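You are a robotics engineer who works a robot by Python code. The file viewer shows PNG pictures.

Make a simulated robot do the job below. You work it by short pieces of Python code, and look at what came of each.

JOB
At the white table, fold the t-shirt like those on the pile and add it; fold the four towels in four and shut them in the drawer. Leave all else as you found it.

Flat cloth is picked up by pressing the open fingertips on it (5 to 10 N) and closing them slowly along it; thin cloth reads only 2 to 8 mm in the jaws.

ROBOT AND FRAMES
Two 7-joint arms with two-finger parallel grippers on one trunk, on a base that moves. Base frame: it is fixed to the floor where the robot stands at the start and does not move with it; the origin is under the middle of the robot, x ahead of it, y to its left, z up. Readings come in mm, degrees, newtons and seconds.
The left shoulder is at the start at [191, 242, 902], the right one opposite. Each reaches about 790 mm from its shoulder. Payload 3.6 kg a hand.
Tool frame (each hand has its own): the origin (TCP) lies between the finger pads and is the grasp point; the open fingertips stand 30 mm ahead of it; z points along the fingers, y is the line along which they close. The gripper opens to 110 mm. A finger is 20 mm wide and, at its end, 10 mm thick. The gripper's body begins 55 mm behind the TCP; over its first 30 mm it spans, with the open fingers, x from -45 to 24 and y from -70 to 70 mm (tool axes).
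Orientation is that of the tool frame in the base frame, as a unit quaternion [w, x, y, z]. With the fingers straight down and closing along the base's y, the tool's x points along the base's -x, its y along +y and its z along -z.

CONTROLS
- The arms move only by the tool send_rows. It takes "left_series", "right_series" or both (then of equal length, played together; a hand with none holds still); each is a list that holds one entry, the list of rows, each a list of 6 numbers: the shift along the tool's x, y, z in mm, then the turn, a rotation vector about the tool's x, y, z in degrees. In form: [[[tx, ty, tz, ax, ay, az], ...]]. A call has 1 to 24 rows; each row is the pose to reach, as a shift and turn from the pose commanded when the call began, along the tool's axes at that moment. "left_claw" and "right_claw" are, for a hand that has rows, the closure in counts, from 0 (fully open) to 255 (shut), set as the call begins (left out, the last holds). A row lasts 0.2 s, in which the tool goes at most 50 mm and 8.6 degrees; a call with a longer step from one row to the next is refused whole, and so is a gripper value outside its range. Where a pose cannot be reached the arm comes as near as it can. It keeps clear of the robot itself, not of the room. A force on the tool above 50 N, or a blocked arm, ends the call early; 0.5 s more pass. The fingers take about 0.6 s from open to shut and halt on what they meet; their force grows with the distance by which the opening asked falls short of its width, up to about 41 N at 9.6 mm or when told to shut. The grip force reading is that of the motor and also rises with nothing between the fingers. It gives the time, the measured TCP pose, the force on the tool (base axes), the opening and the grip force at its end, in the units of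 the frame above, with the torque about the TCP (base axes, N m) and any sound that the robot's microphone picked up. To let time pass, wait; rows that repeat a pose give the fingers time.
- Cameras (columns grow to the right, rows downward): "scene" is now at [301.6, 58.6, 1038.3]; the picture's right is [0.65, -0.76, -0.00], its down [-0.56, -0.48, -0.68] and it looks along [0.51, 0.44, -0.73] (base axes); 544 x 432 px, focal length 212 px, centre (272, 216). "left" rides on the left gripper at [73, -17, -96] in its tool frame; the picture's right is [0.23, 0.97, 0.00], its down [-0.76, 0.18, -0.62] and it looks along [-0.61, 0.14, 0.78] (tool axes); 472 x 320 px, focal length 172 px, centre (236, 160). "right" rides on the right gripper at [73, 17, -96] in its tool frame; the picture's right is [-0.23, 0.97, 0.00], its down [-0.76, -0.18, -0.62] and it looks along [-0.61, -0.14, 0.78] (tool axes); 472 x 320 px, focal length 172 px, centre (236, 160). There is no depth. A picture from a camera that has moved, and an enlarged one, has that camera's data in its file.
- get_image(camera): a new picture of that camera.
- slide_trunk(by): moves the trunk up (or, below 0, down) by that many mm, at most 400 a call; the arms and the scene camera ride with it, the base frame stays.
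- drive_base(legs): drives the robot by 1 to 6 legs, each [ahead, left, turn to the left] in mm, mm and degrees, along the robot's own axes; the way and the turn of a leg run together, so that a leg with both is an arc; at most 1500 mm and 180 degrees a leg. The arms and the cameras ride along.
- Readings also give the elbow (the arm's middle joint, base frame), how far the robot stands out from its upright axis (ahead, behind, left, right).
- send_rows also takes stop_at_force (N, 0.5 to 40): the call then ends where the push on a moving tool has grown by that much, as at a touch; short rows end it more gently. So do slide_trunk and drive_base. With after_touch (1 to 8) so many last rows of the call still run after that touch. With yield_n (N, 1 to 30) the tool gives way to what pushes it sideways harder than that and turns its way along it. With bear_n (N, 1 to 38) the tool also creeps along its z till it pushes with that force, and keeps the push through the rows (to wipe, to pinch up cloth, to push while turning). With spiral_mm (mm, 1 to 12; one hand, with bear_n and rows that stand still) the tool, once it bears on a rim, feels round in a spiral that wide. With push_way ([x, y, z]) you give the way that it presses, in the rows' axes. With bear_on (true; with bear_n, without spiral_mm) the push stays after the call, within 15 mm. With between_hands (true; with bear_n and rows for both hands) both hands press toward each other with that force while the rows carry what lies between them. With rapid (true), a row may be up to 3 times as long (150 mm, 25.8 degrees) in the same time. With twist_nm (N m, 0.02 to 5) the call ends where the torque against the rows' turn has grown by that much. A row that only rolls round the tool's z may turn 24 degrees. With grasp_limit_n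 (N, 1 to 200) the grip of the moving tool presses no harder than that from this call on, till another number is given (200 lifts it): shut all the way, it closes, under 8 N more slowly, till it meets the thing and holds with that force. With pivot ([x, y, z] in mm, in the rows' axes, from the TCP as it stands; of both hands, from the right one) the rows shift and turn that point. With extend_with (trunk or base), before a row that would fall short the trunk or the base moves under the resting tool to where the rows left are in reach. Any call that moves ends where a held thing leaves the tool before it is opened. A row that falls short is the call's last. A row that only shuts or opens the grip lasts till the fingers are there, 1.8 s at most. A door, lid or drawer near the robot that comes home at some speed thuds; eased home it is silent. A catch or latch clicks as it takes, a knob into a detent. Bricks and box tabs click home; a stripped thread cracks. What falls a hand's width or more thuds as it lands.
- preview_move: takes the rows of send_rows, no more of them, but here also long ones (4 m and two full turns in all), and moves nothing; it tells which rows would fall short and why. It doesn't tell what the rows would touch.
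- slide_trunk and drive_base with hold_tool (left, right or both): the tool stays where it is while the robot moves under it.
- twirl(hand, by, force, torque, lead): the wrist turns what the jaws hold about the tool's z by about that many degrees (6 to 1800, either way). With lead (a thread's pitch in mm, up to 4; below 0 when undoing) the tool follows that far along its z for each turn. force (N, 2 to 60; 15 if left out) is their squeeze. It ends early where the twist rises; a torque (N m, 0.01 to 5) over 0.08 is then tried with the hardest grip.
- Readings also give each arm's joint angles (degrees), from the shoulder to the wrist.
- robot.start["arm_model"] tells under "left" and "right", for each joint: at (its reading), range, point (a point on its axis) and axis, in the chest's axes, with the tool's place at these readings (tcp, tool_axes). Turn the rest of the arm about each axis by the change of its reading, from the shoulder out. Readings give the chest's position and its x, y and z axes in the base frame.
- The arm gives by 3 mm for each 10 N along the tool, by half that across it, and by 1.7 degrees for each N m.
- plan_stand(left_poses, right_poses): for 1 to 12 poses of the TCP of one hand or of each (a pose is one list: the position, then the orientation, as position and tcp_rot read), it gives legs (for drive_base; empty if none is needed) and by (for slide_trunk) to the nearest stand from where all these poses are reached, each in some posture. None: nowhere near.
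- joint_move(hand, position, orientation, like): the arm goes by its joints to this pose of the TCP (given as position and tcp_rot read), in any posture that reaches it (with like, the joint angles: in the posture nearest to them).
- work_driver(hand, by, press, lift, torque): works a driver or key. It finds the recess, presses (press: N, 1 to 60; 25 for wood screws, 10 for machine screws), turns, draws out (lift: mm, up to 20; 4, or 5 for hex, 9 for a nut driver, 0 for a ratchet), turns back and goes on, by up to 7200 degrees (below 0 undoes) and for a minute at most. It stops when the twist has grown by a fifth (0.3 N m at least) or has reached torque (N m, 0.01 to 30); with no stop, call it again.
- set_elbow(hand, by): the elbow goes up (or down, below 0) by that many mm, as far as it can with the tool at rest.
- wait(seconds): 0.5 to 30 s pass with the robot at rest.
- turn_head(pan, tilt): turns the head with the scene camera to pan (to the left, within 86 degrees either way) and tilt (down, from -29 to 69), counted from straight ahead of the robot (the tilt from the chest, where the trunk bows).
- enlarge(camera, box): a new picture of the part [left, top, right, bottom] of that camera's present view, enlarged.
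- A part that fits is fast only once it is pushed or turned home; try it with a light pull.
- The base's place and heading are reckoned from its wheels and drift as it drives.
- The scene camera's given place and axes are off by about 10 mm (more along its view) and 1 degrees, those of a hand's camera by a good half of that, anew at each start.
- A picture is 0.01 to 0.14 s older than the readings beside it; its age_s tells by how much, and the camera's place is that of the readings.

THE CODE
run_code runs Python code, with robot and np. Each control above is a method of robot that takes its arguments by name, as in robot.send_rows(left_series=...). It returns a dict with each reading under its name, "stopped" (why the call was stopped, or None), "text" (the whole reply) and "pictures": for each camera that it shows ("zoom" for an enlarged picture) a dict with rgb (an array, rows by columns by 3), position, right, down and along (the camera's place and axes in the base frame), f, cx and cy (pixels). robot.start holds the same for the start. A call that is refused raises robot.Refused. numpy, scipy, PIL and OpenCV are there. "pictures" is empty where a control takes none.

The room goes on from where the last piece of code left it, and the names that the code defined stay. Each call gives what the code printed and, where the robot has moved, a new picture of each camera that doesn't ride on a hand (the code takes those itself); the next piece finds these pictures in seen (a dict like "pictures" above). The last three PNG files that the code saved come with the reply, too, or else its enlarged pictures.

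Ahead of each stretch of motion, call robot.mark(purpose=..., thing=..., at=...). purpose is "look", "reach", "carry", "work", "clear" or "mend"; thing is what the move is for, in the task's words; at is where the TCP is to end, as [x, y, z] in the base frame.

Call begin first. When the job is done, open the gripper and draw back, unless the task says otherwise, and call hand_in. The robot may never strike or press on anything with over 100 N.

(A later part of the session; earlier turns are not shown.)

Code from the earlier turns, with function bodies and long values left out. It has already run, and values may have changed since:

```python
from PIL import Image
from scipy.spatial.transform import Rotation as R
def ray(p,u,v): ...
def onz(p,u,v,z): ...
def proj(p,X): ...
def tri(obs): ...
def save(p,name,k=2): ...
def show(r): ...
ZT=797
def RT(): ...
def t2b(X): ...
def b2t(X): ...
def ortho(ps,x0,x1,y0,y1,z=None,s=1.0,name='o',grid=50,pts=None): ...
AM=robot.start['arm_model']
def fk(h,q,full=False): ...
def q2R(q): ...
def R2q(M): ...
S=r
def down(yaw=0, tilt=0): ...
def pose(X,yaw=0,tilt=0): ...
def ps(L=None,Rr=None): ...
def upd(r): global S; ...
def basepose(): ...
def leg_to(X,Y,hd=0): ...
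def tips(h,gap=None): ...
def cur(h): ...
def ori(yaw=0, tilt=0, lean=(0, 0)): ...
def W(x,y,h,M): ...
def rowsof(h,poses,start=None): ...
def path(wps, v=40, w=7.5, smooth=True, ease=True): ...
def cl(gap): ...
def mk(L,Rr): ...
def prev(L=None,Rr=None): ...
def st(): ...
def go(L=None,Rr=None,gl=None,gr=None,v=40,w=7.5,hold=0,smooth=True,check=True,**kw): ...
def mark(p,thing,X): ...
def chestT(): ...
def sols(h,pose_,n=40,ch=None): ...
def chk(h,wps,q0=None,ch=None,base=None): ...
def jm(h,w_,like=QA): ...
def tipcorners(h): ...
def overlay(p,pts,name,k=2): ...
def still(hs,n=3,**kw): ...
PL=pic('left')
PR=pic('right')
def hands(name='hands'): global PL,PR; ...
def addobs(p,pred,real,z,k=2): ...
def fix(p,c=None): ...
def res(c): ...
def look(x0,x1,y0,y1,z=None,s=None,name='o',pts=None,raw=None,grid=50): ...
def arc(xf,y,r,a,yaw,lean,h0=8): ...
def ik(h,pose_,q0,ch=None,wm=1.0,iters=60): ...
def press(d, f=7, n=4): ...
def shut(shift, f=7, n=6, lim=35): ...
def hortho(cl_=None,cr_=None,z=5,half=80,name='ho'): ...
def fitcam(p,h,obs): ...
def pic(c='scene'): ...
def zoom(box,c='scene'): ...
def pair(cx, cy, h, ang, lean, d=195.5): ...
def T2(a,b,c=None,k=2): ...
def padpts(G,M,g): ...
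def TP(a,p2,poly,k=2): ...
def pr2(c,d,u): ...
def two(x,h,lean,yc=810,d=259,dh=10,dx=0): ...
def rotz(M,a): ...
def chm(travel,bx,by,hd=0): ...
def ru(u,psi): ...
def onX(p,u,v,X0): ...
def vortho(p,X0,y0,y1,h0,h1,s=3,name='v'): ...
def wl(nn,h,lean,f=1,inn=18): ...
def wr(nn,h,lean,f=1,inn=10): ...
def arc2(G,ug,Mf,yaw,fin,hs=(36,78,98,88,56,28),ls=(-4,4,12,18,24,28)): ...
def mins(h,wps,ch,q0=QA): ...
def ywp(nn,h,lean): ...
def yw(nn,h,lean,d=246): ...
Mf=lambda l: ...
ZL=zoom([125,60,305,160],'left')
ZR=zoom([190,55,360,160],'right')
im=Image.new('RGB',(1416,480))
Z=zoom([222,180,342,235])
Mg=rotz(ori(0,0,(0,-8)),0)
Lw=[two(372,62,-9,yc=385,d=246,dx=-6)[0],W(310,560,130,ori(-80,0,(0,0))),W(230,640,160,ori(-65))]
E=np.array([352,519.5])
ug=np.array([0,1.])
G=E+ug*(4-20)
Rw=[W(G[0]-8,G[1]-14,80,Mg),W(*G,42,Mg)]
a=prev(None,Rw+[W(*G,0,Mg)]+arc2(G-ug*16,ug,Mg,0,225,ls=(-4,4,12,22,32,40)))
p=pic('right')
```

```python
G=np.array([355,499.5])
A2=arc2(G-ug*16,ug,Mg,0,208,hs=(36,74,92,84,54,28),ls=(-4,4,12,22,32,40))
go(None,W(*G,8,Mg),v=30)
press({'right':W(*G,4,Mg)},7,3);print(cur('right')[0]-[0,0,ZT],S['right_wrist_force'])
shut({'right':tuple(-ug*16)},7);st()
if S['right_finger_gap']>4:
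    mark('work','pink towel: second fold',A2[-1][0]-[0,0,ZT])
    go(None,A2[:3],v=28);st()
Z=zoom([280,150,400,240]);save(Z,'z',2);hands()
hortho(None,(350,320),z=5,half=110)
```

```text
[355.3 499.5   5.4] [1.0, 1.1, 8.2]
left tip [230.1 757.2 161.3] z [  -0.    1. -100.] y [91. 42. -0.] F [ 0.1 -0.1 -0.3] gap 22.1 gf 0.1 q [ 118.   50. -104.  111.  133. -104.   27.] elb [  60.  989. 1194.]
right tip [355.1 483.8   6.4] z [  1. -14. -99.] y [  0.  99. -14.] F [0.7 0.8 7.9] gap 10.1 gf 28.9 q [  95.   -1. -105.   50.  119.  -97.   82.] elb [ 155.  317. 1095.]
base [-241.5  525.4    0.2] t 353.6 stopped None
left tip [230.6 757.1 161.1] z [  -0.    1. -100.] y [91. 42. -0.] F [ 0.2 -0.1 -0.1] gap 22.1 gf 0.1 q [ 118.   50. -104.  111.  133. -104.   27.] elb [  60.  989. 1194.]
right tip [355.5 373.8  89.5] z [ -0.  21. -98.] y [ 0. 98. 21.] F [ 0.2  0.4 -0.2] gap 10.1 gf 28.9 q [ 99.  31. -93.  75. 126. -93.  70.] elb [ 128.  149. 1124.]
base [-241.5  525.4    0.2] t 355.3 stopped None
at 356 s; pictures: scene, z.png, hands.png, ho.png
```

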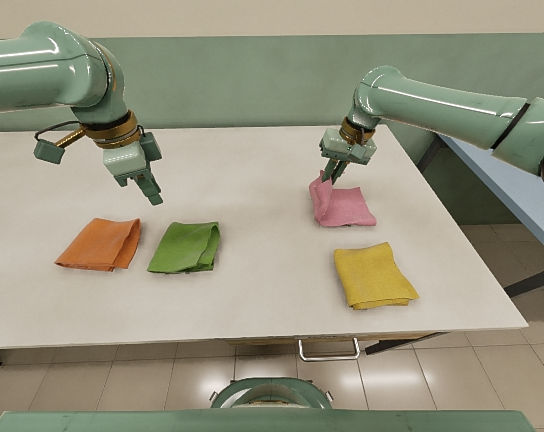

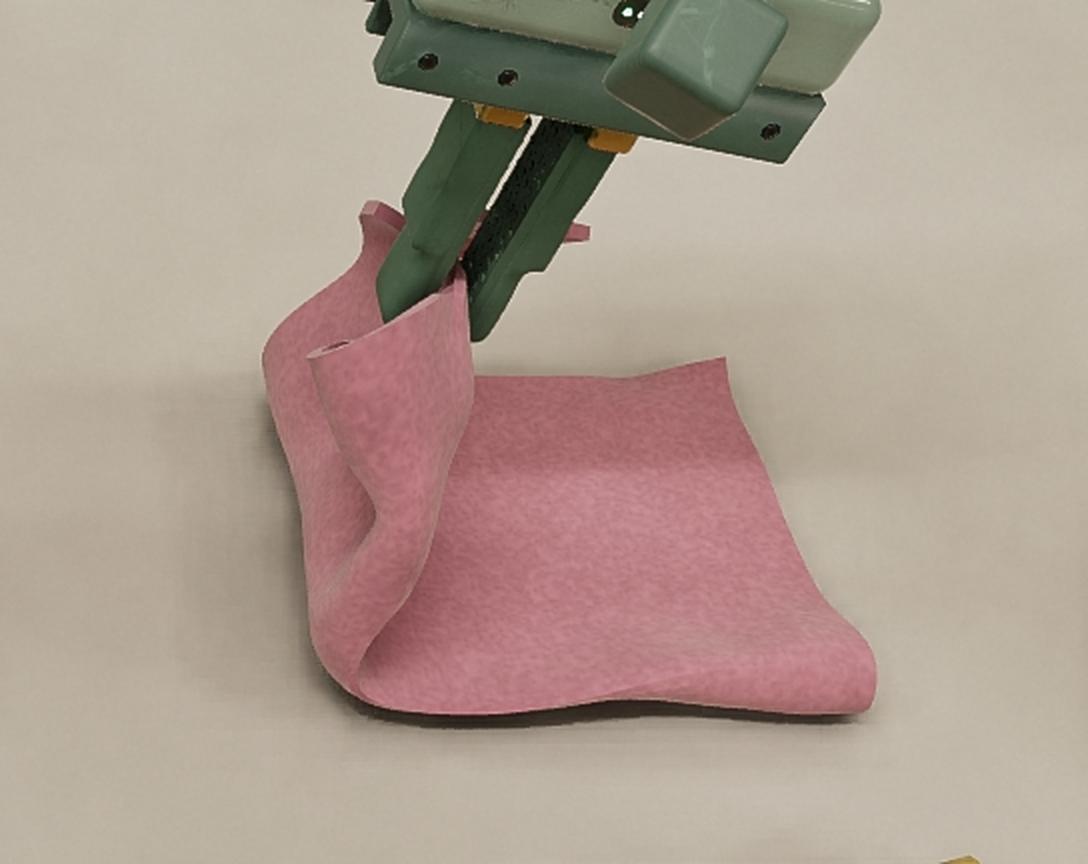

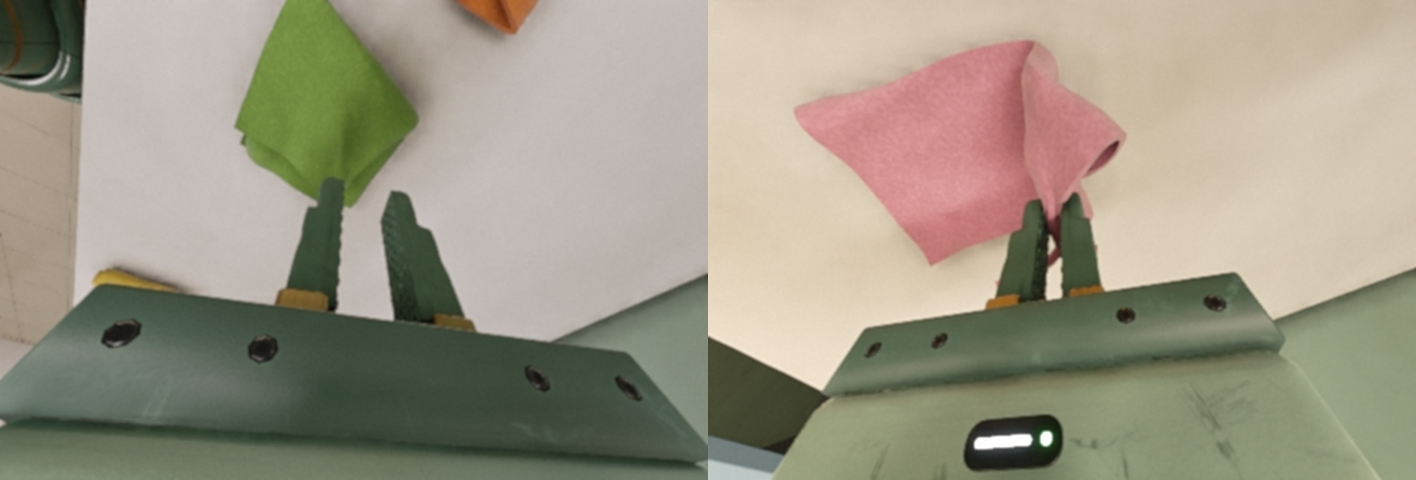

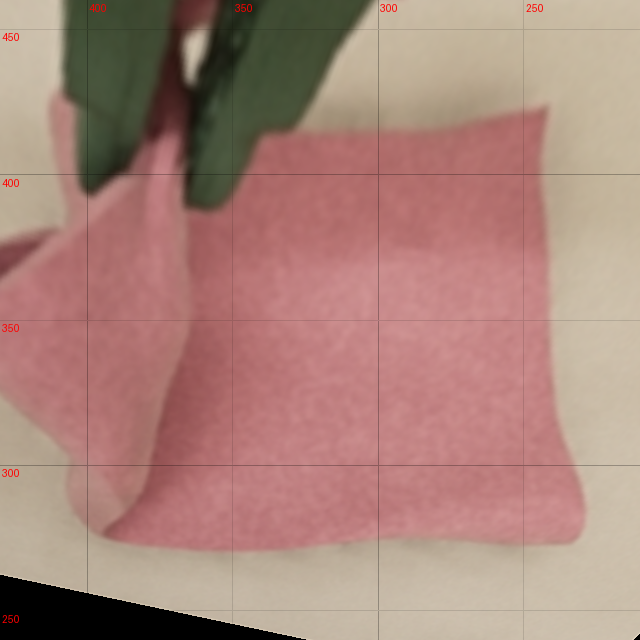

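```python
Mf=lambda l:rotz(ori(0,0,(0,l)),-1)
Rw=[W(353,324,80,Mf(24)),W(351,288,52,Mf(35)),W(350,277,30,Mf(42))]
a=prev(None,Rw);assert 'every row' in a['text']
go(None,Rw,v=28);st()
look(230,480,190,440,name='o');p=pic('right');save(p,'r')
```

```text
every row is in reach
left tip [230.7 757.1 160.9] z [  -0.    1. -100.] y [91. 42. -0.] F [ 0.1 -0.1 -0.2] gap 22.1 gf 0.1 q [ 118.   50. -104.  111.  133. -104.   27.] elb [  60.  989. 1194.]
right tip [350.5 277.2  29. ] z [  1.  67. -74.] y [ 2. 74. 67.] F [ 0.4 -0.   0.1] gap 10.1 gf 29.3 q [ 78.  46. -76.  62. 144. -85.  30.] elb [  68.   82. 1046.]
base [-241.5  525.4    0.2] t 357.6 stopped None
at 358 s; pictures: scene, o.png, r.png
```

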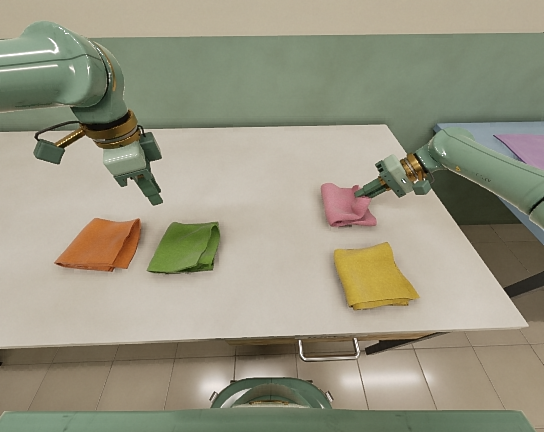

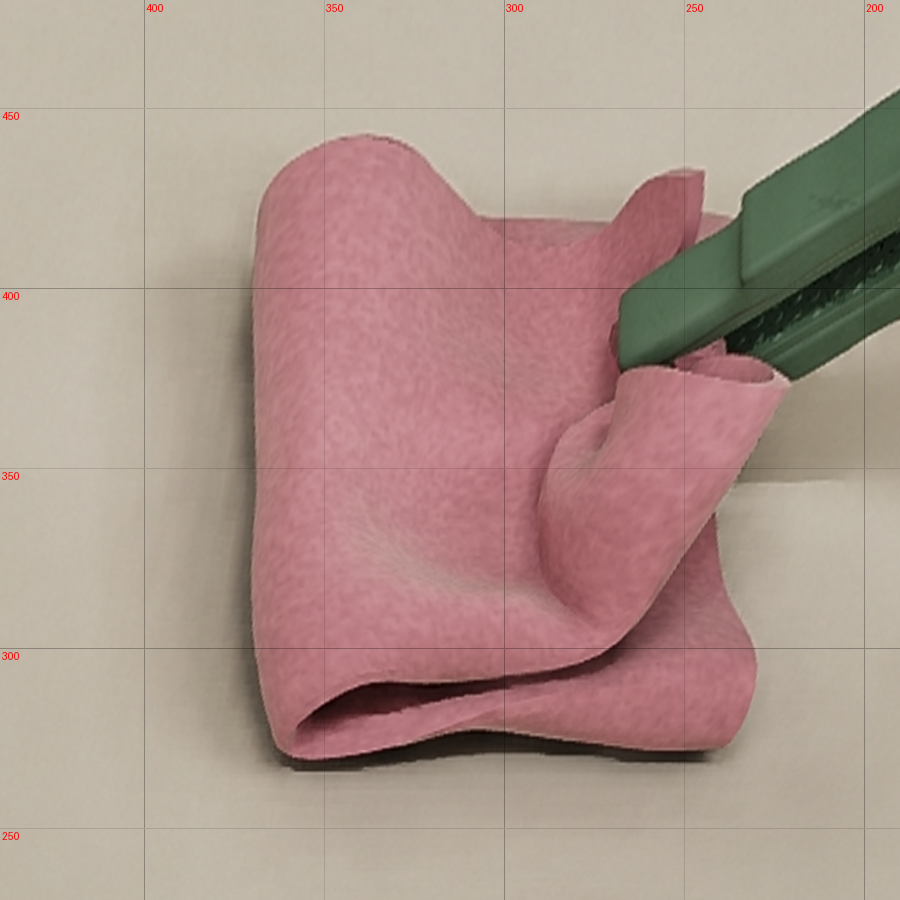

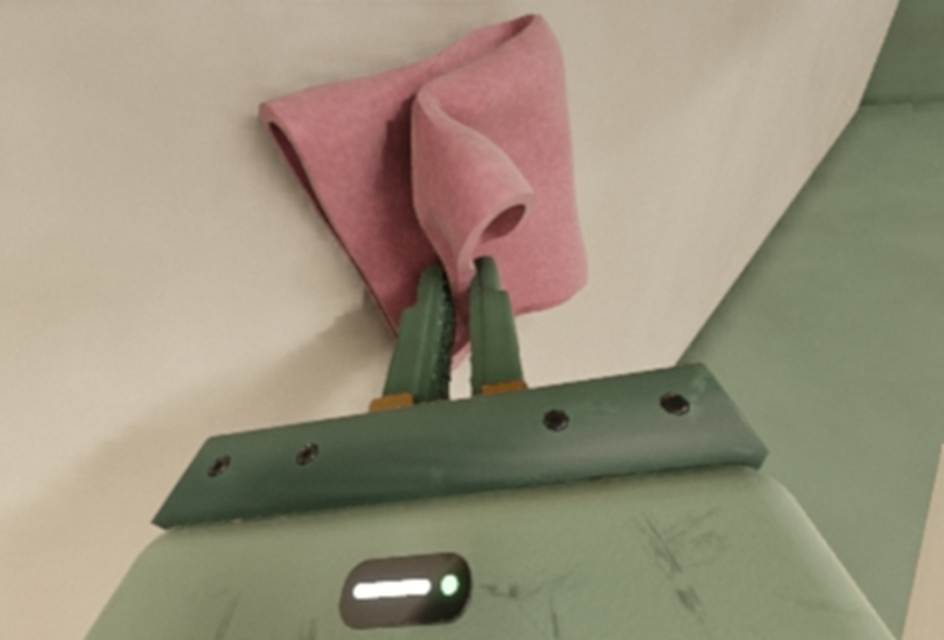

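```python
p0,M0=cur('right')
Rw=[(p0-M0[:,2]*45,M0),W(270,195,135,ori(5,0,(3,22))),W(170,190,170,ori(15,0,(5,5)))]
a=prev(None,Rw);assert 'every row' in a['text']
mark('clear','pink towel',(170,190,170))
still(['right'],2,right_claw=cl(28))
go(None,Rw,v=38);st()
look(0,480,170,440,name='o',raw='raw');hands()
```

```text
every row is in reach
left tip [230.4 756.7 161. ] z [  -0.    1. -100.] y [91. 42. -0.] F [-0.  -0.2 -0.2] gap 22.1 gf 0.0 q [ 118.   50. -104.  111.  133. -104.   27.] elb [  60.  989. 1194.]
right tip [170.2 189.3 170.1] z [  9.   9. -99.] y [-26.  96.   6.] F [ 0.1 -0.1  0.1] gap 28.3 gf 0.1 q [ 101.   79.  -80.  125.  132. -111.   68.] elb [ -67.  -16. 1140.]
base [-241.5  525.4    0.2] t 365.3 stopped None
at 365 s; pictures: scene, o.png, raw.png, hands.png
```

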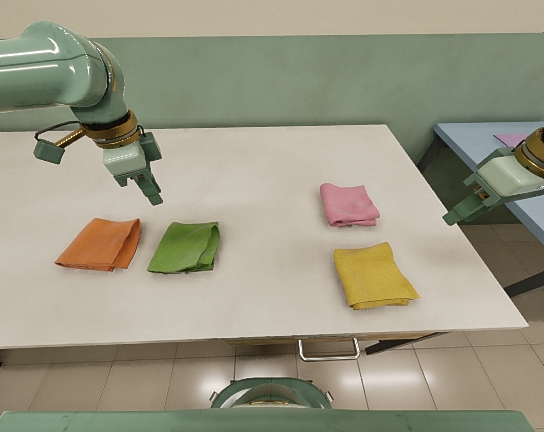

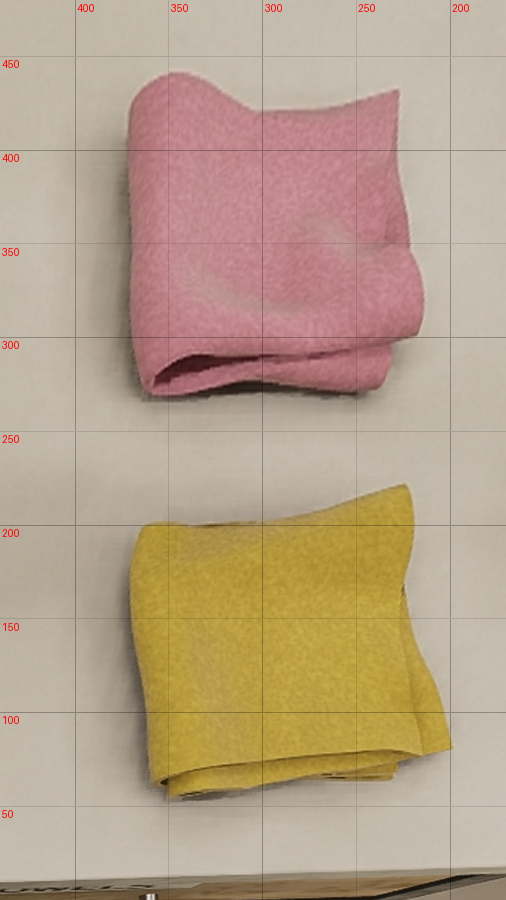

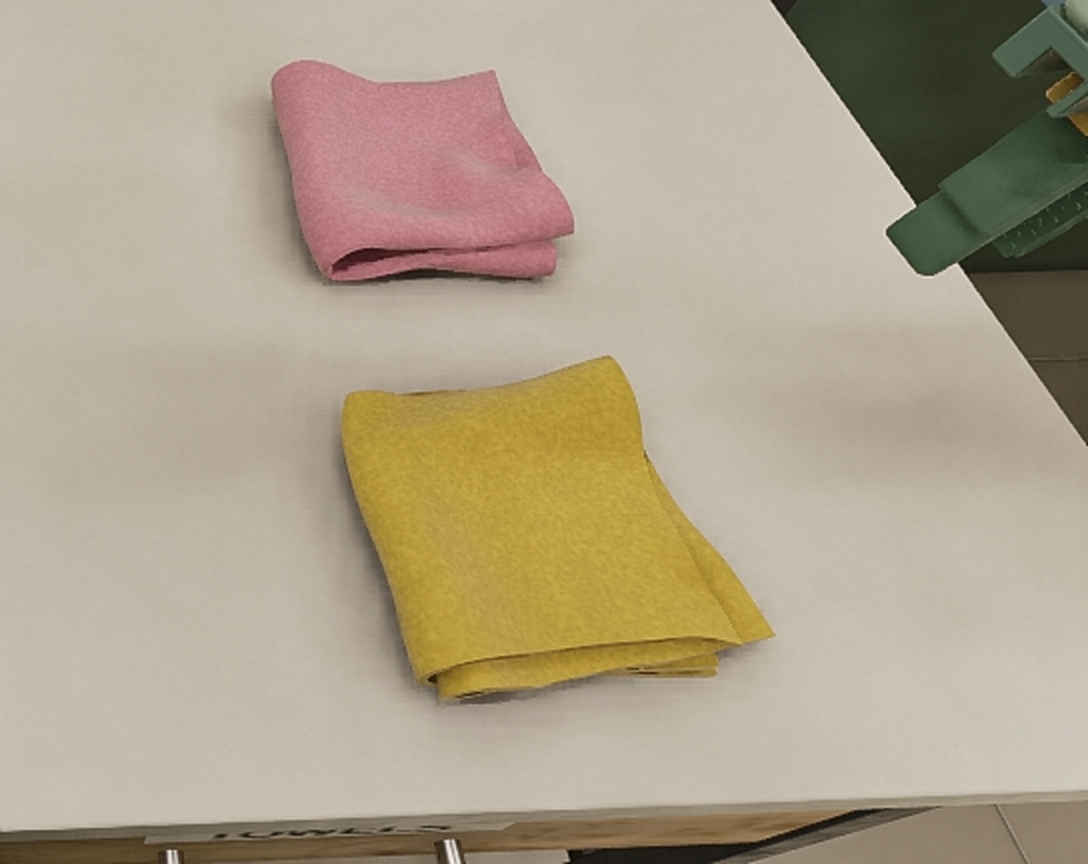

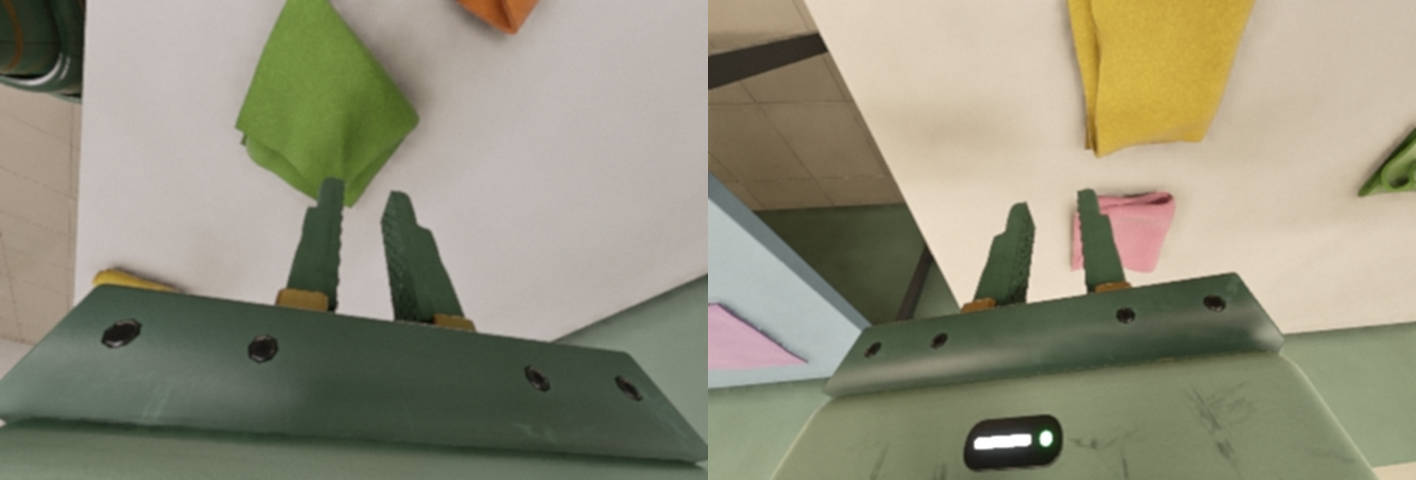

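```python
ZH1=zoom([225,315,425,385]);save(ZH1,'zh1',2)
print(b2t(ZH1['position']),[ (k,S[k]) for k in S if 'stand' in k])
print(np.array(AM['right']['range']))
def Hp(x,t,s=0,y=391,z=712):
    M=ori(90,s,(0,0));M=R.from_euler('y',-t,degrees=True).as_matrix()@M
    return (np.array([x,y,z])+M[:,2]*30,M)
Mv=ori(0,0,(0,-10))
picks={'pink':W(350,350,5,Mv),'yel':W(130,345,5,Mv),'grn':W(205,785,5,Mv),'org':W(230,1003,5,Mv)}
slots={(x,y):[W(x,y-110,10,ori(0)),W(x,y,-97,ori(0,0,(0,-10)))] for x in(-65,-225) for y in(340,535)}
q0=np.array(S['right_joint angles'])
for t_,b in[(252,(-255,820,0)),(330,(-245,820,0)),(330,(-255,830,-15)),(400,(-280,880,-20)),(400,(-280,930,0)),(330,(-280,930,0))]:
    ch=chm(t_,*b);print(t_,b)
    print('   picks',{k:mins('right',[v],ch,q0) for k,v in picks.items()})
    print('   slots',{k:mins('right',v,ch,q0) for k,v in slots.items()})
    print('   handle',{(t,s):mins('right',[Hp(x,t,s) for x in(-50,-160,-270,-380)],ch,q0) for t,s in[(35,0),(35,-25),(35,25)]})
```

```text
[ -61.6  523.9 1275.9] [('stands out', [540.0, 320.0, 530.0, 610.0])]
[[ -66.  170.]
 [ -23.  147.]
 [-147.  147.]
 [   2.  144.]
 [-164.  164.]
 [-164.  164.]
 [-172.  172.]]
252 (-255, 820, 0)
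   picks {'pink': '53', 'yel': '29', 'grn': '34', 'org': '2(e43)'}
   slots {(-65, 340): '26 15', (-65, 535): '2(e30) 2(e11)', (-225, 340): '12 13', (-225, 535): '2(e42) 2(e24)'}
   handle {(35, 0): '18 22 33 32', (35, -25): '13 16 27 29', (35, 25): '33 36 44 33'}
330 (-245, 820, 0)
   picks {'pink': '25', 'yel': '40', 'grn': '32', 'org': '2(e57)'}
   slots {(-65, 340): '39 30', (-65, 535): '6 17', (-225, 340): '28 9', (-225, 535): '2(e5) 12'}
   handle {(35, 0): '34 37 43 34', (35, -25): '30 32 41 33', (35, 25): '49 51 43 34'}
330 (-255, 830, -15)
   picks {'pink': '9(e47)', 'yel': '57', 'grn': '10', 'org': '2(e117)'}
   slots {(-65, 340): '47 38', (-65, 535): '14 25', (-225, 340): '35 26', (-225, 535): '2(e6) 12'}
   handle {(35, 0): '37 35 39 46', (35, -25): '34 30 34 43', (35, 25): '53 49 53 47'}
400 (-280, 880, -20)
   picks {'pink': '9(e127)', 'yel': '40', 'grn': '2(e16)', 'org': '2(e131)'}
   slots {(-65, 340): '60 71', (-65, 535): '41 50', (-225, 340): '60 52', (-225, 535): '23 32'}
   handle {(35, 0): '68 56 31 43', (35, -25): '63 54 54 51', (35, 25): '49 60 60 51'}
400 (-280, 930, 0)
   picks {'pink': '9(e83)', 'yel': '60', 'grn': '40', 'org': '2(e32)'}
   slots {(-65, 340): '39 67', (-65, 535): '37 41', (-225, 340): '2 2', (-225, 535): '28 32'}
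   handle {(35, 0): '63 57 47 37', (35, -25): '62 56 47 38', (35, 25): '41 45 34 9(e15)'}
330 (-280, 930, 0)
   picks {'pink': '9(e51)', 'yel': '65', 'grn': '47', 'org': '2(e6)'}
   slots {(-65, 340): '34 51', (-65, 535): '25 24', (-225, 340): '20 44', (-225, 535): '17 17'}
   handle {(35, 0): '52 52 46 36', (35, -25): '43 42 47 37', (35, 25): '67 56 46 35'}
at 365 s; pictures: zh1.png
```

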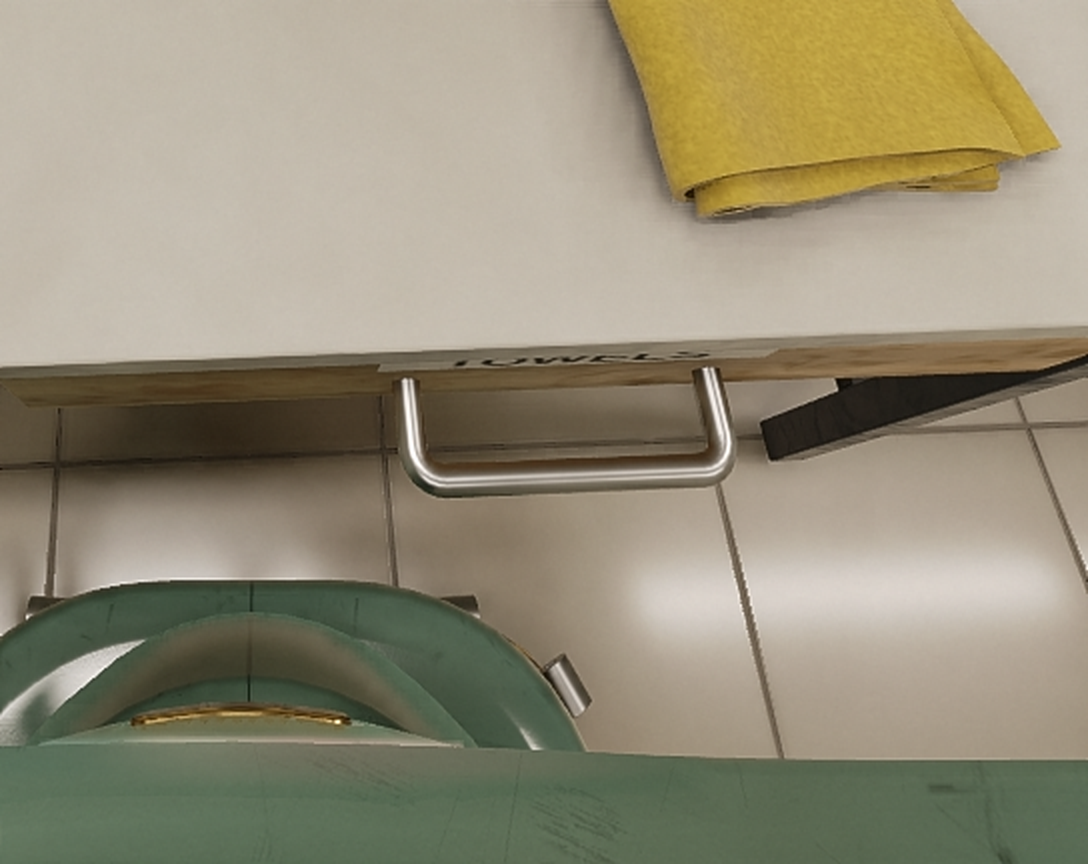

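```python
def mm(wps,ch):
    q=q0.copy();o=[]
    for w_ in wps:
        q,e,el,m=ik('right',w_,q,ch);o.append(m if e<1.5 else -e)
    return round(min(o))
for t_ in(280,310,340):
  for by,hd in[(880,8),(900,5),(900,10),(930,0),(930,5),(860,12)]:
    ch=chm(t_,-238,by,hd)
    print(t_,by,hd,[mm([v],ch) for v in picks.values()],[mm(v,ch) for v in slots.values()],mm([Hp(x,35,0) for x in(-50,-200,-380)],ch))
```

```text
280 880 8 [52, 35, 35, 14] [23, 5, -20, 7] 25
280 900 5 [42, 40, 36, 14] [27, 6, -2, 8] 27
280 900 10 [49, 38, 31, 22] [20, 6, -19, 8] 22
280 930 0 [-3, 47, 39, 12] [35, 10, 3, 8] 31
280 930 5 [29, 45, 34, 20] [28, 9, 2, 10] 27
280 860 12 [61, 31, 34, 17] [18, 3, -41, 8] 22
310 880 8 [42, 40, 41, 12] [28, 10, -35, 11] 26
310 900 5 [27, 44, 42, 11] [33, 13, -19, 13] 28
310 900 10 [39, 43, 37, 20] [25, 13, -34, 6] 25
310 930 0 [-16, 52, 45, 10] [36, 16, 2, 13] 31
310 930 5 [-5, 50, 39, 18] [29, 15, -6, 15] 28
310 860 12 [53, 35, 39, 14] [24, 7, -56, 10] 24
340 880 8 [28, 45, 47, 8] [29, 14, -53, 14] 27
340 900 5 [-7, 50, 48, 8] [33, 18, -37, 16] 29
340 900 10 [22, 47, 43, 17] [19, 18, -50, 11] 25
340 930 0 [-28, 58, 50, 7] [31, 23, -15, 19] 32
340 930 5 [-18, 55, 45, 16] [27, 22, -23, 17] 28
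340 860 12 [43, 40, 45, 10] [23, 11, -73, 13] 25
at 365 s; pictures: none, as the robot has not moved
```

```python
mark('reach','drawer handle',(-50,391,-110))
upd(robot.drive_base(legs=[leg_to(-241,905,3)]))
upd(robot.slide_trunk(by=40))
upd(robot.turn_head(pan=-50,tilt=52));st()
p=pic();save(p,'s')
c=proj(p,t2b([-30,391,712]));print(c)
ZH2=zoom([int(max(0,c[0]-80)),int(c[1]-64),int(min(544,c[0]+80)),int(min(432,c[1]+64))]);save(ZH2,'zh2',2);hands()
```

```text
left tip [ 219.4 1158.2  200.9] z [  -0.    1. -100.] y [89. 46. -0.] F [-0.5 -0.3 -0.2] gap 22.1 gf 0.0 q [ 112.   49.  -99.  108.  133. -108.   27.] elb [  31. 1377. 1223.]
right tip [186.6 589.3 209.5] z [  8.   9. -99.] y [-31.  95.   6.] F [ 0.3  0.4 -0.1] gap 28.3 gf 0.0 q [  85.   76.  -64.  122.  132. -117.   70.] elb [ -39.  377. 1163.]
base [-244.   906.7    3. ] t 370.6 stopped None
[346.5 235. ]
at 371 s; pictures: scene, s.png, zh2.png, hands.png
```

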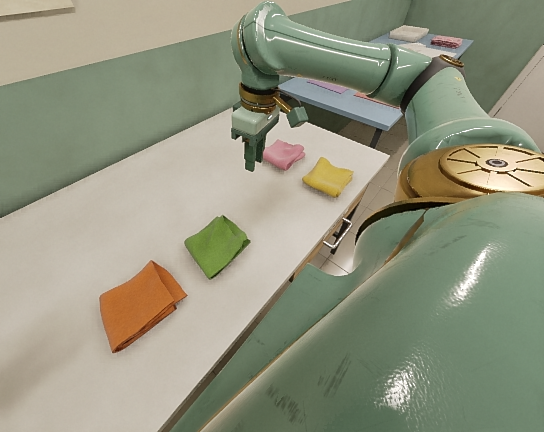

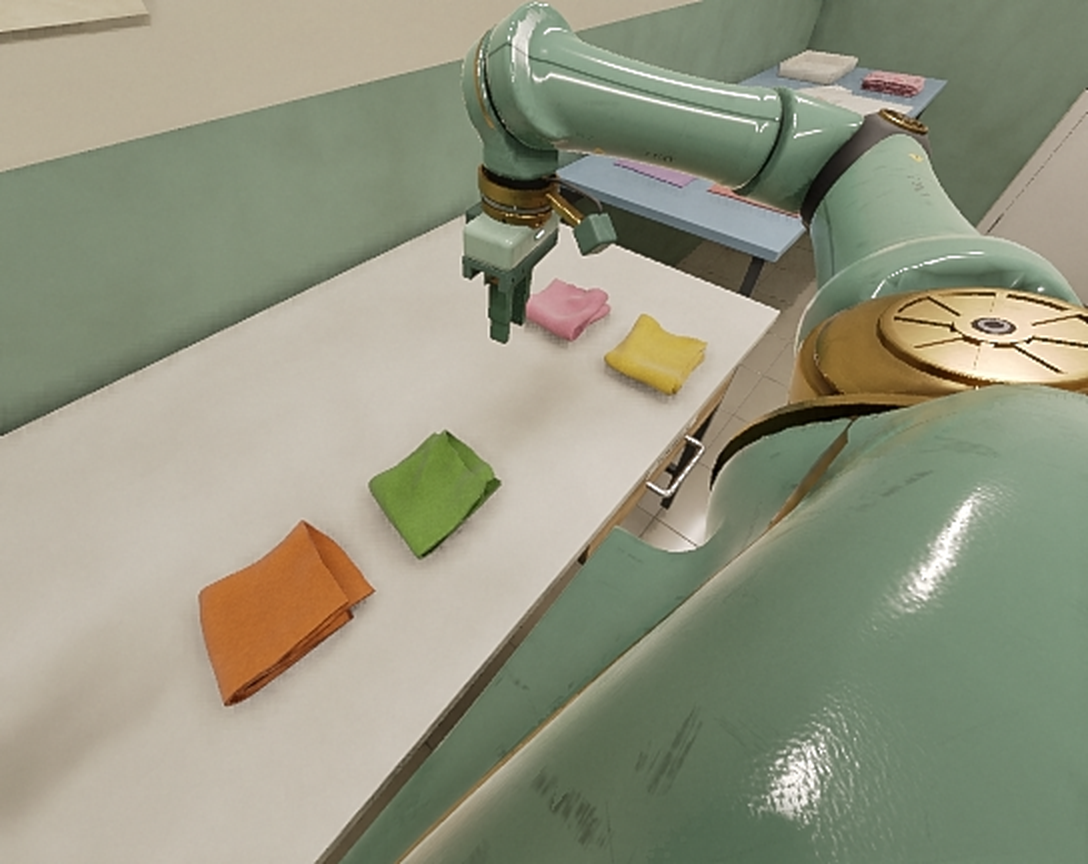

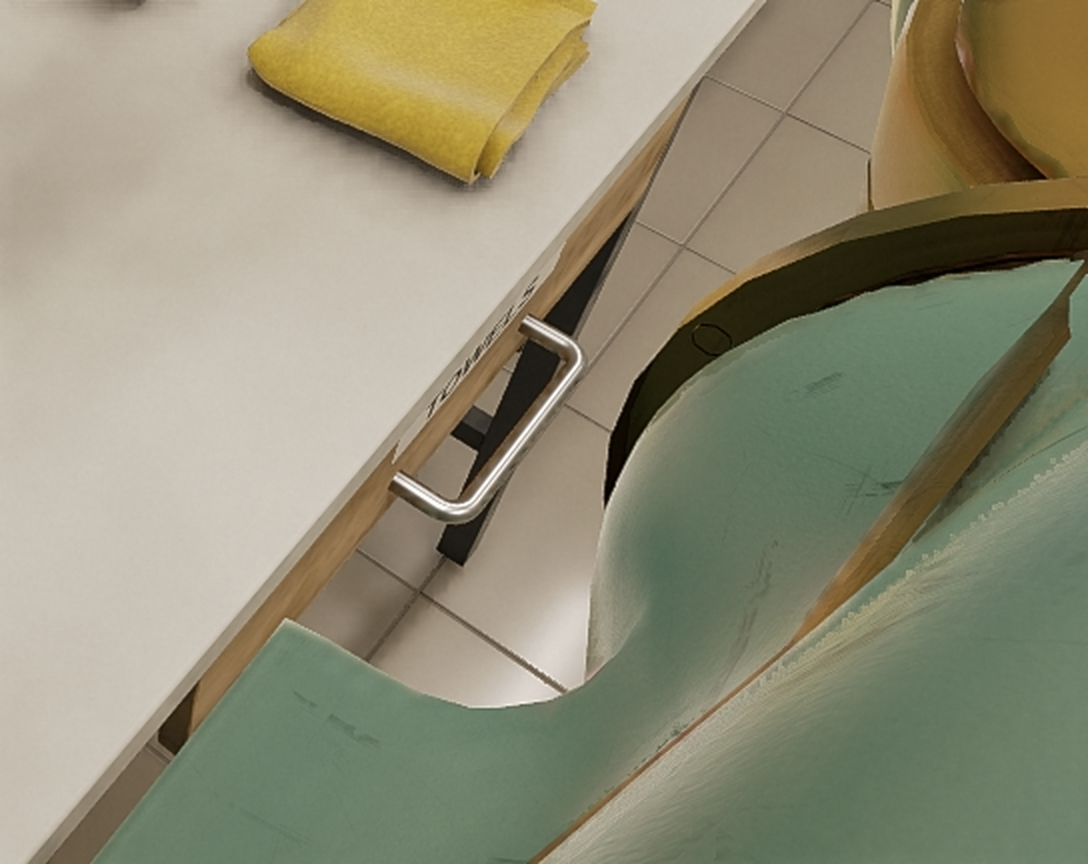

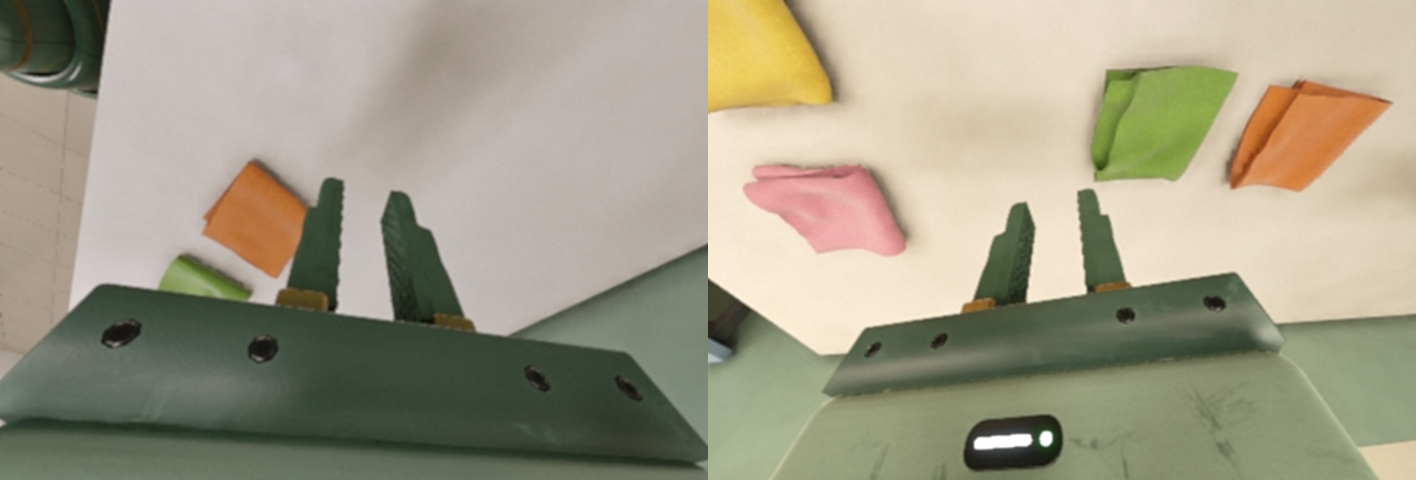

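```python
for nm,a,b in[('Lroot',(405,380),(394,483)),('Rroot',(706,369),(523,325)),('Lbend',(420,476),(457,513)),('Rbend',(718,467),(578,358)),('Llow',(25,406),(182,752))]:
    print(nm,T2((ZH1,*a),(ZH2,*b)))
for uv in[(0,366),(540,348),(1080,328)]: print('edge1',b2t(onz(ZH1,uv[0]/2,uv[1]/2,ZT)))
for uv in[(22,860),(380,415),(750,5)]: print('edge2',b2t(onz(ZH2,uv[0]/2,uv[1]/2,ZT)))
print(b2t(onz(ZH2,632/2,215/2,ZT-130)))
```

```text
Lroot (array([  12.9,  457.3, -101.5]), array([0.1, 0.1]))
Rroot (array([  18. ,  323.1, -105.9]), array([0.5, 0.5]))
Lbend (array([-21.6, 454.9, -94.5]), array([0.9, 0.9]))
Rbend (array([-18. , 330.1, -96.5]), array([1.5, 1.5]))
Llow (array([   7.4,  626.9, -127.5]), array([1., 1.]))
edge1 [  4.6 615.7 797. ]
edge1 [ 10.  418.7 797. ]
edge1 [ 16.2 217.7 797. ]
edge2 [  2.5 739.  797. ]
edge2 [ 17.  496.7 797. ]
edge2 [ 21.6 134.9 797. ]
[ 18.7 185.5 667. ]
at 371 s; pictures: none, as the robot has not moved
```

```python
print(b2t(onz(ZH1,570/2,476/2,ZT-98)),b2t(onz(ZH2,523/2,440/2,ZT-98)))
print(TP((ZH2,523,440),ZH1,[(440,479),(700,469)]))
BAR=np.array([-23.,390,ZT-98]);PD=np.array([-1,-0.029,0]);PD/=np.linalg.norm(PD)
def Hm(t,s): return rotz(R.from_euler('y',-t,degrees=True).as_matrix()@ori(90,s),1.7)
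def Hq(d,t,s,back=0): M=Hm(t,s);return (BAR+PD*d+M[:,2]*(18-back),M)
q0=np.array(S['right_joint angles'])
for t,s in[(45,0),(42,-15),(42,15)]:
    print(t,s,np.round(Hm(t,s)[:,2],2))
    Rw=[W(60,480,150,ori(45,0,(15,0))),W(-50,400,40,Hm(t*.8,s)),Hq(0,t,s,60),Hq(0,t,s)]+[Hq(d,t,s) for d in(100,200,300,360)]
    prev(None,Rw);print(mins('right',Rw,None,q0))
```

```text
[-22.4 391.8 699. ] [-21.8 393.8 699. ]
(array([-21.6, 392.8, -99.3]), array([0., 0.]), array([566.7, 474.1]))
45 0 [ 0.7  0.  -0.7]
right hand would fall short: row 2 (row 2: joint 4 at its end (1 is at the shoulder); short by 164.0 mm and 45.0 degrees; another posture of the arm reaches the last pose; with extend_with the robot looks for a place from which the rows are in reach)
2(e4) 16 38 46 48 40 30 24
42 -15 [ 0.7 -0.2 -0.7]
right hand would fall short: row 2, 3 (row 2: joint 4 at its end (1 is at the shoulder); short by 170.0 mm and 47.0 degrees; another posture of the arm reaches the last pose; with extend_with the robot looks for a place from which the rows are in reach)
2(e4) 6 26 37 40 42 32 26
42 15 [ 0.6  0.3 -0.7]
every row is in reach
2(e4) 27 51 55 51 41 31 24
at 371 s; pictures: scene
```

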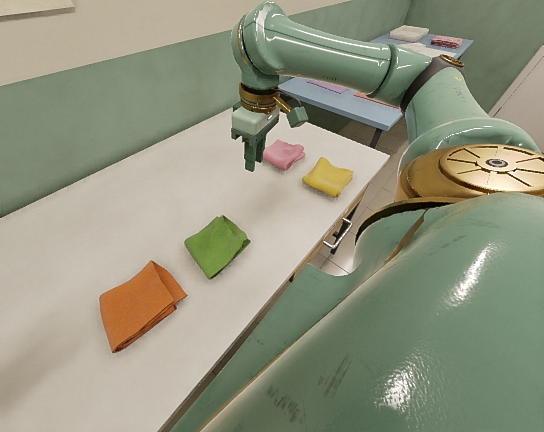

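```python
t,s=44,6;BAR=np.array([-22.,390,ZT-99])
Rw=[W(140,460,150,ori(35,5,(8,0))),W(30,390,85,ori(65,8,(20,0))),W(-48,384,5,Hm(36,s)),Hq(0,t,s,55)]
print(mins('right',Rw,None,q0))
a=prev(None,Rw+[Hq(d,t,s) for d in(0,100,200,300,360)]);assert 'every row' in a['text']
mark('reach','drawer handle',Hq(0,t,s)[0]-[0,0,ZT])
go(None,Rw,gr=34,v=42);st()
p=pic('right');G_,M_=Hq(0,t,s)
pts=padpts(G_-[0,0,ZT],M_,34);pts['barL']=t2b(BAR+[-1.5,50,0]);pts['bar']=t2b(BAR);pts['barR']=t2b(BAR+[1.5,-50,0]);pts['rootL']=t2b([13,457,ZT-101]);pts['rootR']=t2b([18,323,ZT-103])
overlay(p,pts,'ov');PH1=p
Z=zoom([300,195,390,275]);save(Z,'z',2)
```

```text
20 20 28 43
every row is in reach
left tip [ 219.2 1158.1  201.2] z [  -0.    1. -100.] y [89. 46. -0.] F [ 0.1 -0.4 -0.2] gap 22.1 gf 0.0 q [ 112.   49.  -99.  108.  133. -108.   27.] elb [  31. 1377. 1223.]
right tip [-46.3 384.4 -72.4] z [ 69.  13. -72.] y [-72.  -2. -69.] F [0.3 0.4 0. ] gap 34.3 gf 0.1 q [ 116.  147. -146.  100.  134.  -31. -166.] elb [-379.  471. 1077.]
base [-244.   906.7    3. ] t 374.4 stopped None
at 374 s; pictures: scene, ov.png, z.png
```

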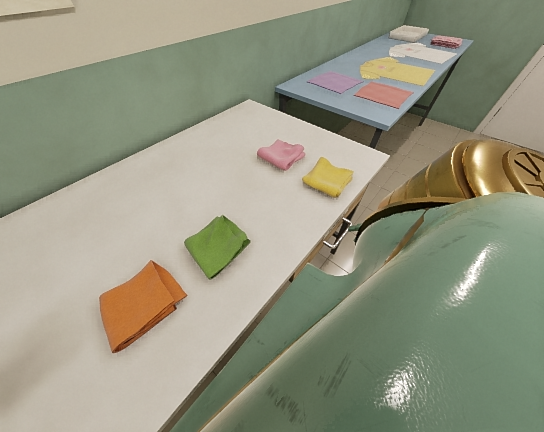

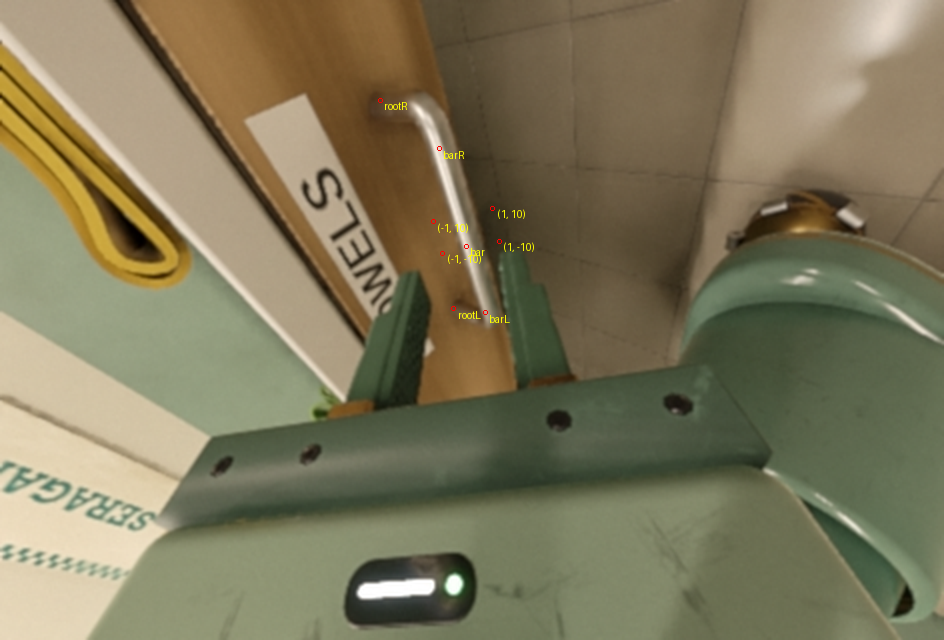

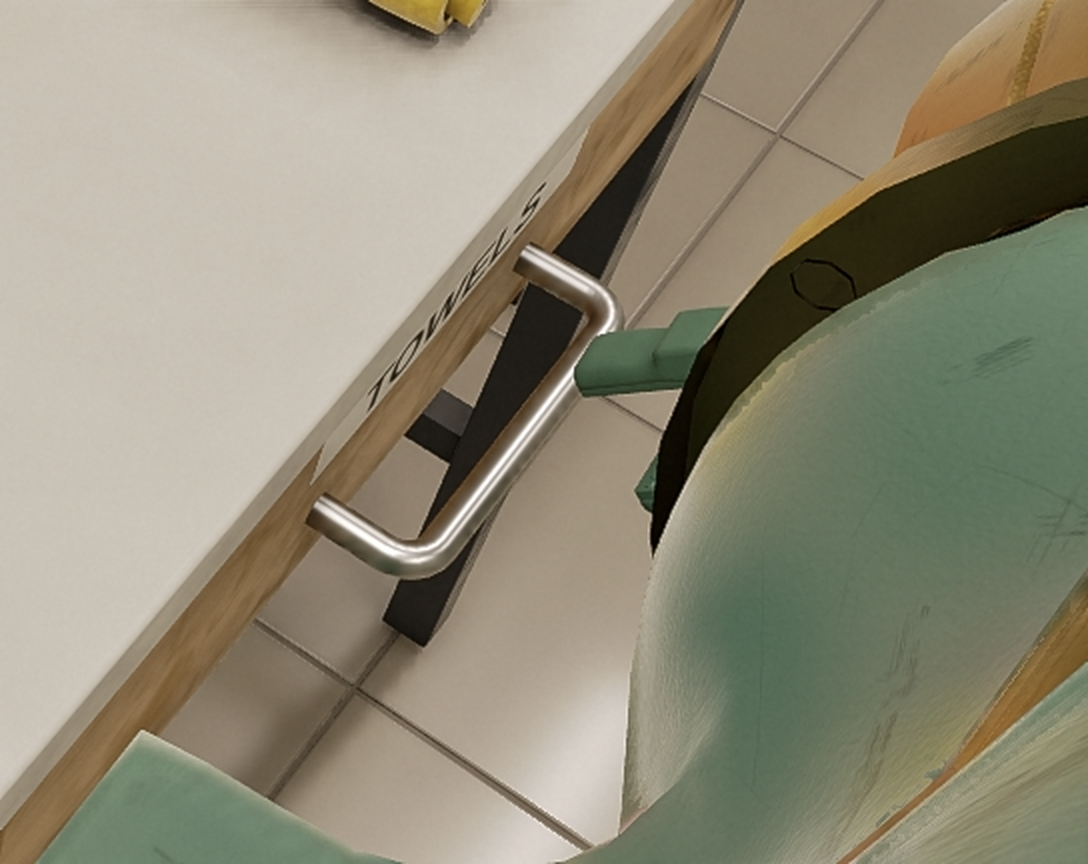

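```python
qn=np.array(S['right_joint angles'])
prev(None,[Hq(d,t,s) for d in(0,50,100,150,200,250,300,360)])
chk('right',[Hq(0,t,s,55)]+[Hq(d,t,s) for d in(0,100,200,300,360)],qn)
print();chk('right',[Hq(0,t,s,55)]+[Hq(d,t,s) for d in(0,100,200,300,360)],q0);
```

```text
right hand would fall short: row 1, 2, 3, 4, 5, 6, 7, 8 (row 1: joint 2, 3 at its end (1 is at the shoulder); short by 43.0 mm and 0.0 degrees; another posture of the arm reaches the last pose; with extend_with the robot looks for a place from which the rows are in reach)
right [-47. 385. -73.] e 9 m 2 [ 115.  145. -145.  101.  134.  -31. -163.] elb [-376.  463. 1085.]
right [ -10.  392. -112.] e 34 m 2 [ 128.  145. -145.   95.  118.  -42. -145.] elb [-350.  464. 1036.]
right [-110.  389. -112.] e 46 m 2 [ 113.  145. -145.   93.  141.  -42. -167.] elb [-378.  463. 1091.]
right [-210.  386. -112.] e 75 m 2 [ 108.  145. -145.   84.  150.  -54. -170.] elb [-385.  462. 1113.]
right [-309.  384. -112.] e 27 m 2 [ 168.  145.   -0.   41.   52. -162. -170.] elb [-265.  482.  948.]
right [-369.  382. -112.] e 21 m 2 [ 164.  145.    3.   43.   50. -162. -170.] elb [-280.  483.  955.]

right [-47. 385. -73.] e 0 m 43 [  -6.   94.  -87.  101.   71.   65. -112.] elb [-141.  354. 1166.]
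right [ -10.  392. -112.] e 0 m 49 [  -7.   87.  -77.   95.   75.   54. -109.] elb [-146.  357. 1131.]
right [-110.  389. -112.] e 0 m 50 [ -16.   83.  -84.   91.   67.   74. -115.] elb [-165.  359. 1116.]
right [-210.  386. -112.] e 0 m 41 [ -25.   75.  -89.   80.   58.   92. -120.] elb [-203.  371. 1085.]
right [-309.  384. -112.] e 0 m 31 [ -35.   62.  -89.   60.   51.  106. -122.] elb [-264.  401. 1050.]
right [-369.  382. -112.] e 0 m 24 [ -42.   49.  -85.   39.   45.  113. -117.] elb [-318.  442. 1030.]
at 374 s; pictures: scene
```

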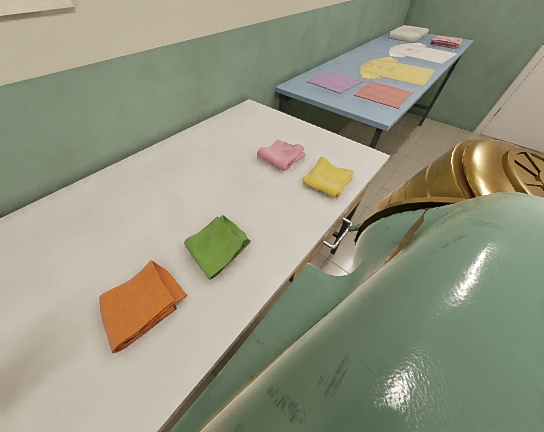

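```python
def hand_pts(gap=34):
    P=[(x,s*(gap/2+10),30) for x in(-10,10) for s in(1,-1)]+[(x,y,z) for x in(-45,24) for y in(-70,70) for z in(-55,-85,-130)]+[(100,17+a,-96+b) for a in(-20,20) for b in(-25,15)]
    return np.array(P,float)
def jpath(qa,qb,h='right',n=13):
    cp,cM=chestT()
    for f in np.linspace(0,1,n):
        q=qa+(qb-qa)*f;t_,Ro,pts,axs=fk(h,q,True);T=cM@t_+cp;M=cM@Ro;P=T+hand_pts()@M.T
        low=P[P[:,2]<ZT+15]
        print(round(f,2),'tip',np.round(T+M[:,2]*30-[0,0,ZT]),'z',np.round(M[:,2]*100),'maxX below top',round(low[:,0].max()) if len(low) else None,'maxY',round(P[:,1].max()),'elb',np.round(cM@pts[3]+cp))
qg,e,el,m=ik('right',Hq(0,t,s,55),q0);print(qg)
jpath(qn,qg)
```

```text
[  -5.6   93.5  -86.9  100.6   71.3   64.6 -111.8]
0.0 tip [-47. 384. -72.] z [ 69.  13. -72.] maxX below top -26 maxY 420 elb [-379.  471. 1076.]
0.08 tip [-81. 323. -55.] z [ 60.  -2. -80.] maxX below top -59 maxY 376 elb [-376.  450. 1123.]
0.17 tip [-99. 270. -30.] z [ 52. -16. -84.] maxX below top -76 maxY 348 elb [-363.  432. 1165.]
0.25 tip [-102.  230.   -2.] z [ 48. -27. -83.] maxX below top -78 maxY 327 elb [-342.  416. 1201.]
0.33 tip [-90. 203.  21.] z [ 47. -34. -81.] maxX below top -114 maxY 315 elb [-314.  401. 1230.]
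0.42 tip [-69. 191.  35.] z [ 49. -38. -79.] maxX below top None maxY 311 elb [-282.  389. 1249.]
0.5 tip [-45. 192.  38.] z [ 52. -37. -77.] maxX below top None maxY 314 elb [-248.  379. 1258.]
0.58 tip [-22. 207.  29.] z [ 56. -33. -76.] maxX below top -45 maxY 325 elb [-216.  371. 1258.]
0.67 tip [ -6. 233.  12.] z [ 60. -25. -76.] maxX below top -25 maxY 340 elb [-187.  364. 1250.]
0.75 tip [  0. 266. -11.] z [ 64. -16. -76.] maxX below top 22 maxY 359 elb [-164.  359. 1234.]
0.83 tip [ -5. 305. -35.] z [ 66.  -6. -75.] maxX below top 16 maxY 378 elb [-148.  356. 1214.]
0.92 tip [-22. 346. -57.] z [ 67.   4. -74.] maxX below top -1 maxY 399 elb [-140.  354. 1190.]
1.0 tip [-47. 385. -73.] z [ 69.  12. -72.] maxX below top -27 maxY 421 elb [-141.  354. 1166.]
at 374 s; pictures: none, as the robot has not moved
```

```python
r=upd(robot.set_elbow(hand='right',by=90));st()
prev(None,[Hq(d,t,s) for d in(0,50,100,150,200,250,300,360)]);
```

```text
left tip [ 219.1 1158.   201.1] z [  -0.    1. -100.] y [89. 46. -0.] F [-0.1 -0.5 -0.2] gap 22.1 gf 0.0 q [ 112.   49.  -99.  108.  133. -107.   27.] elb [  31. 1376. 1224.]
right tip [-46.3 384.  -71.9] z [ 69.  13. -72.] y [-72.  -2. -69.] F [0.1 0.3 0. ] gap 34.3 gf 0.1 q [ 116.  146. -147.  100.  136.  -29. -168.] elb [-377.  466. 1082.]
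base [-244.   906.7    3. ] t 374.9 stopped None
right hand would fall short: row 1, 2, 3, 4, 5, 6, 7, 8 (row 1: joint 2, 3 at its end (1 is at the shoulder); short by 43.0 mm and 0.0 degrees; another posture of the arm reaches the last pose; with extend_with the robot looks for a place from which the rows are in reach)
at 375 s; pictures: scene
```

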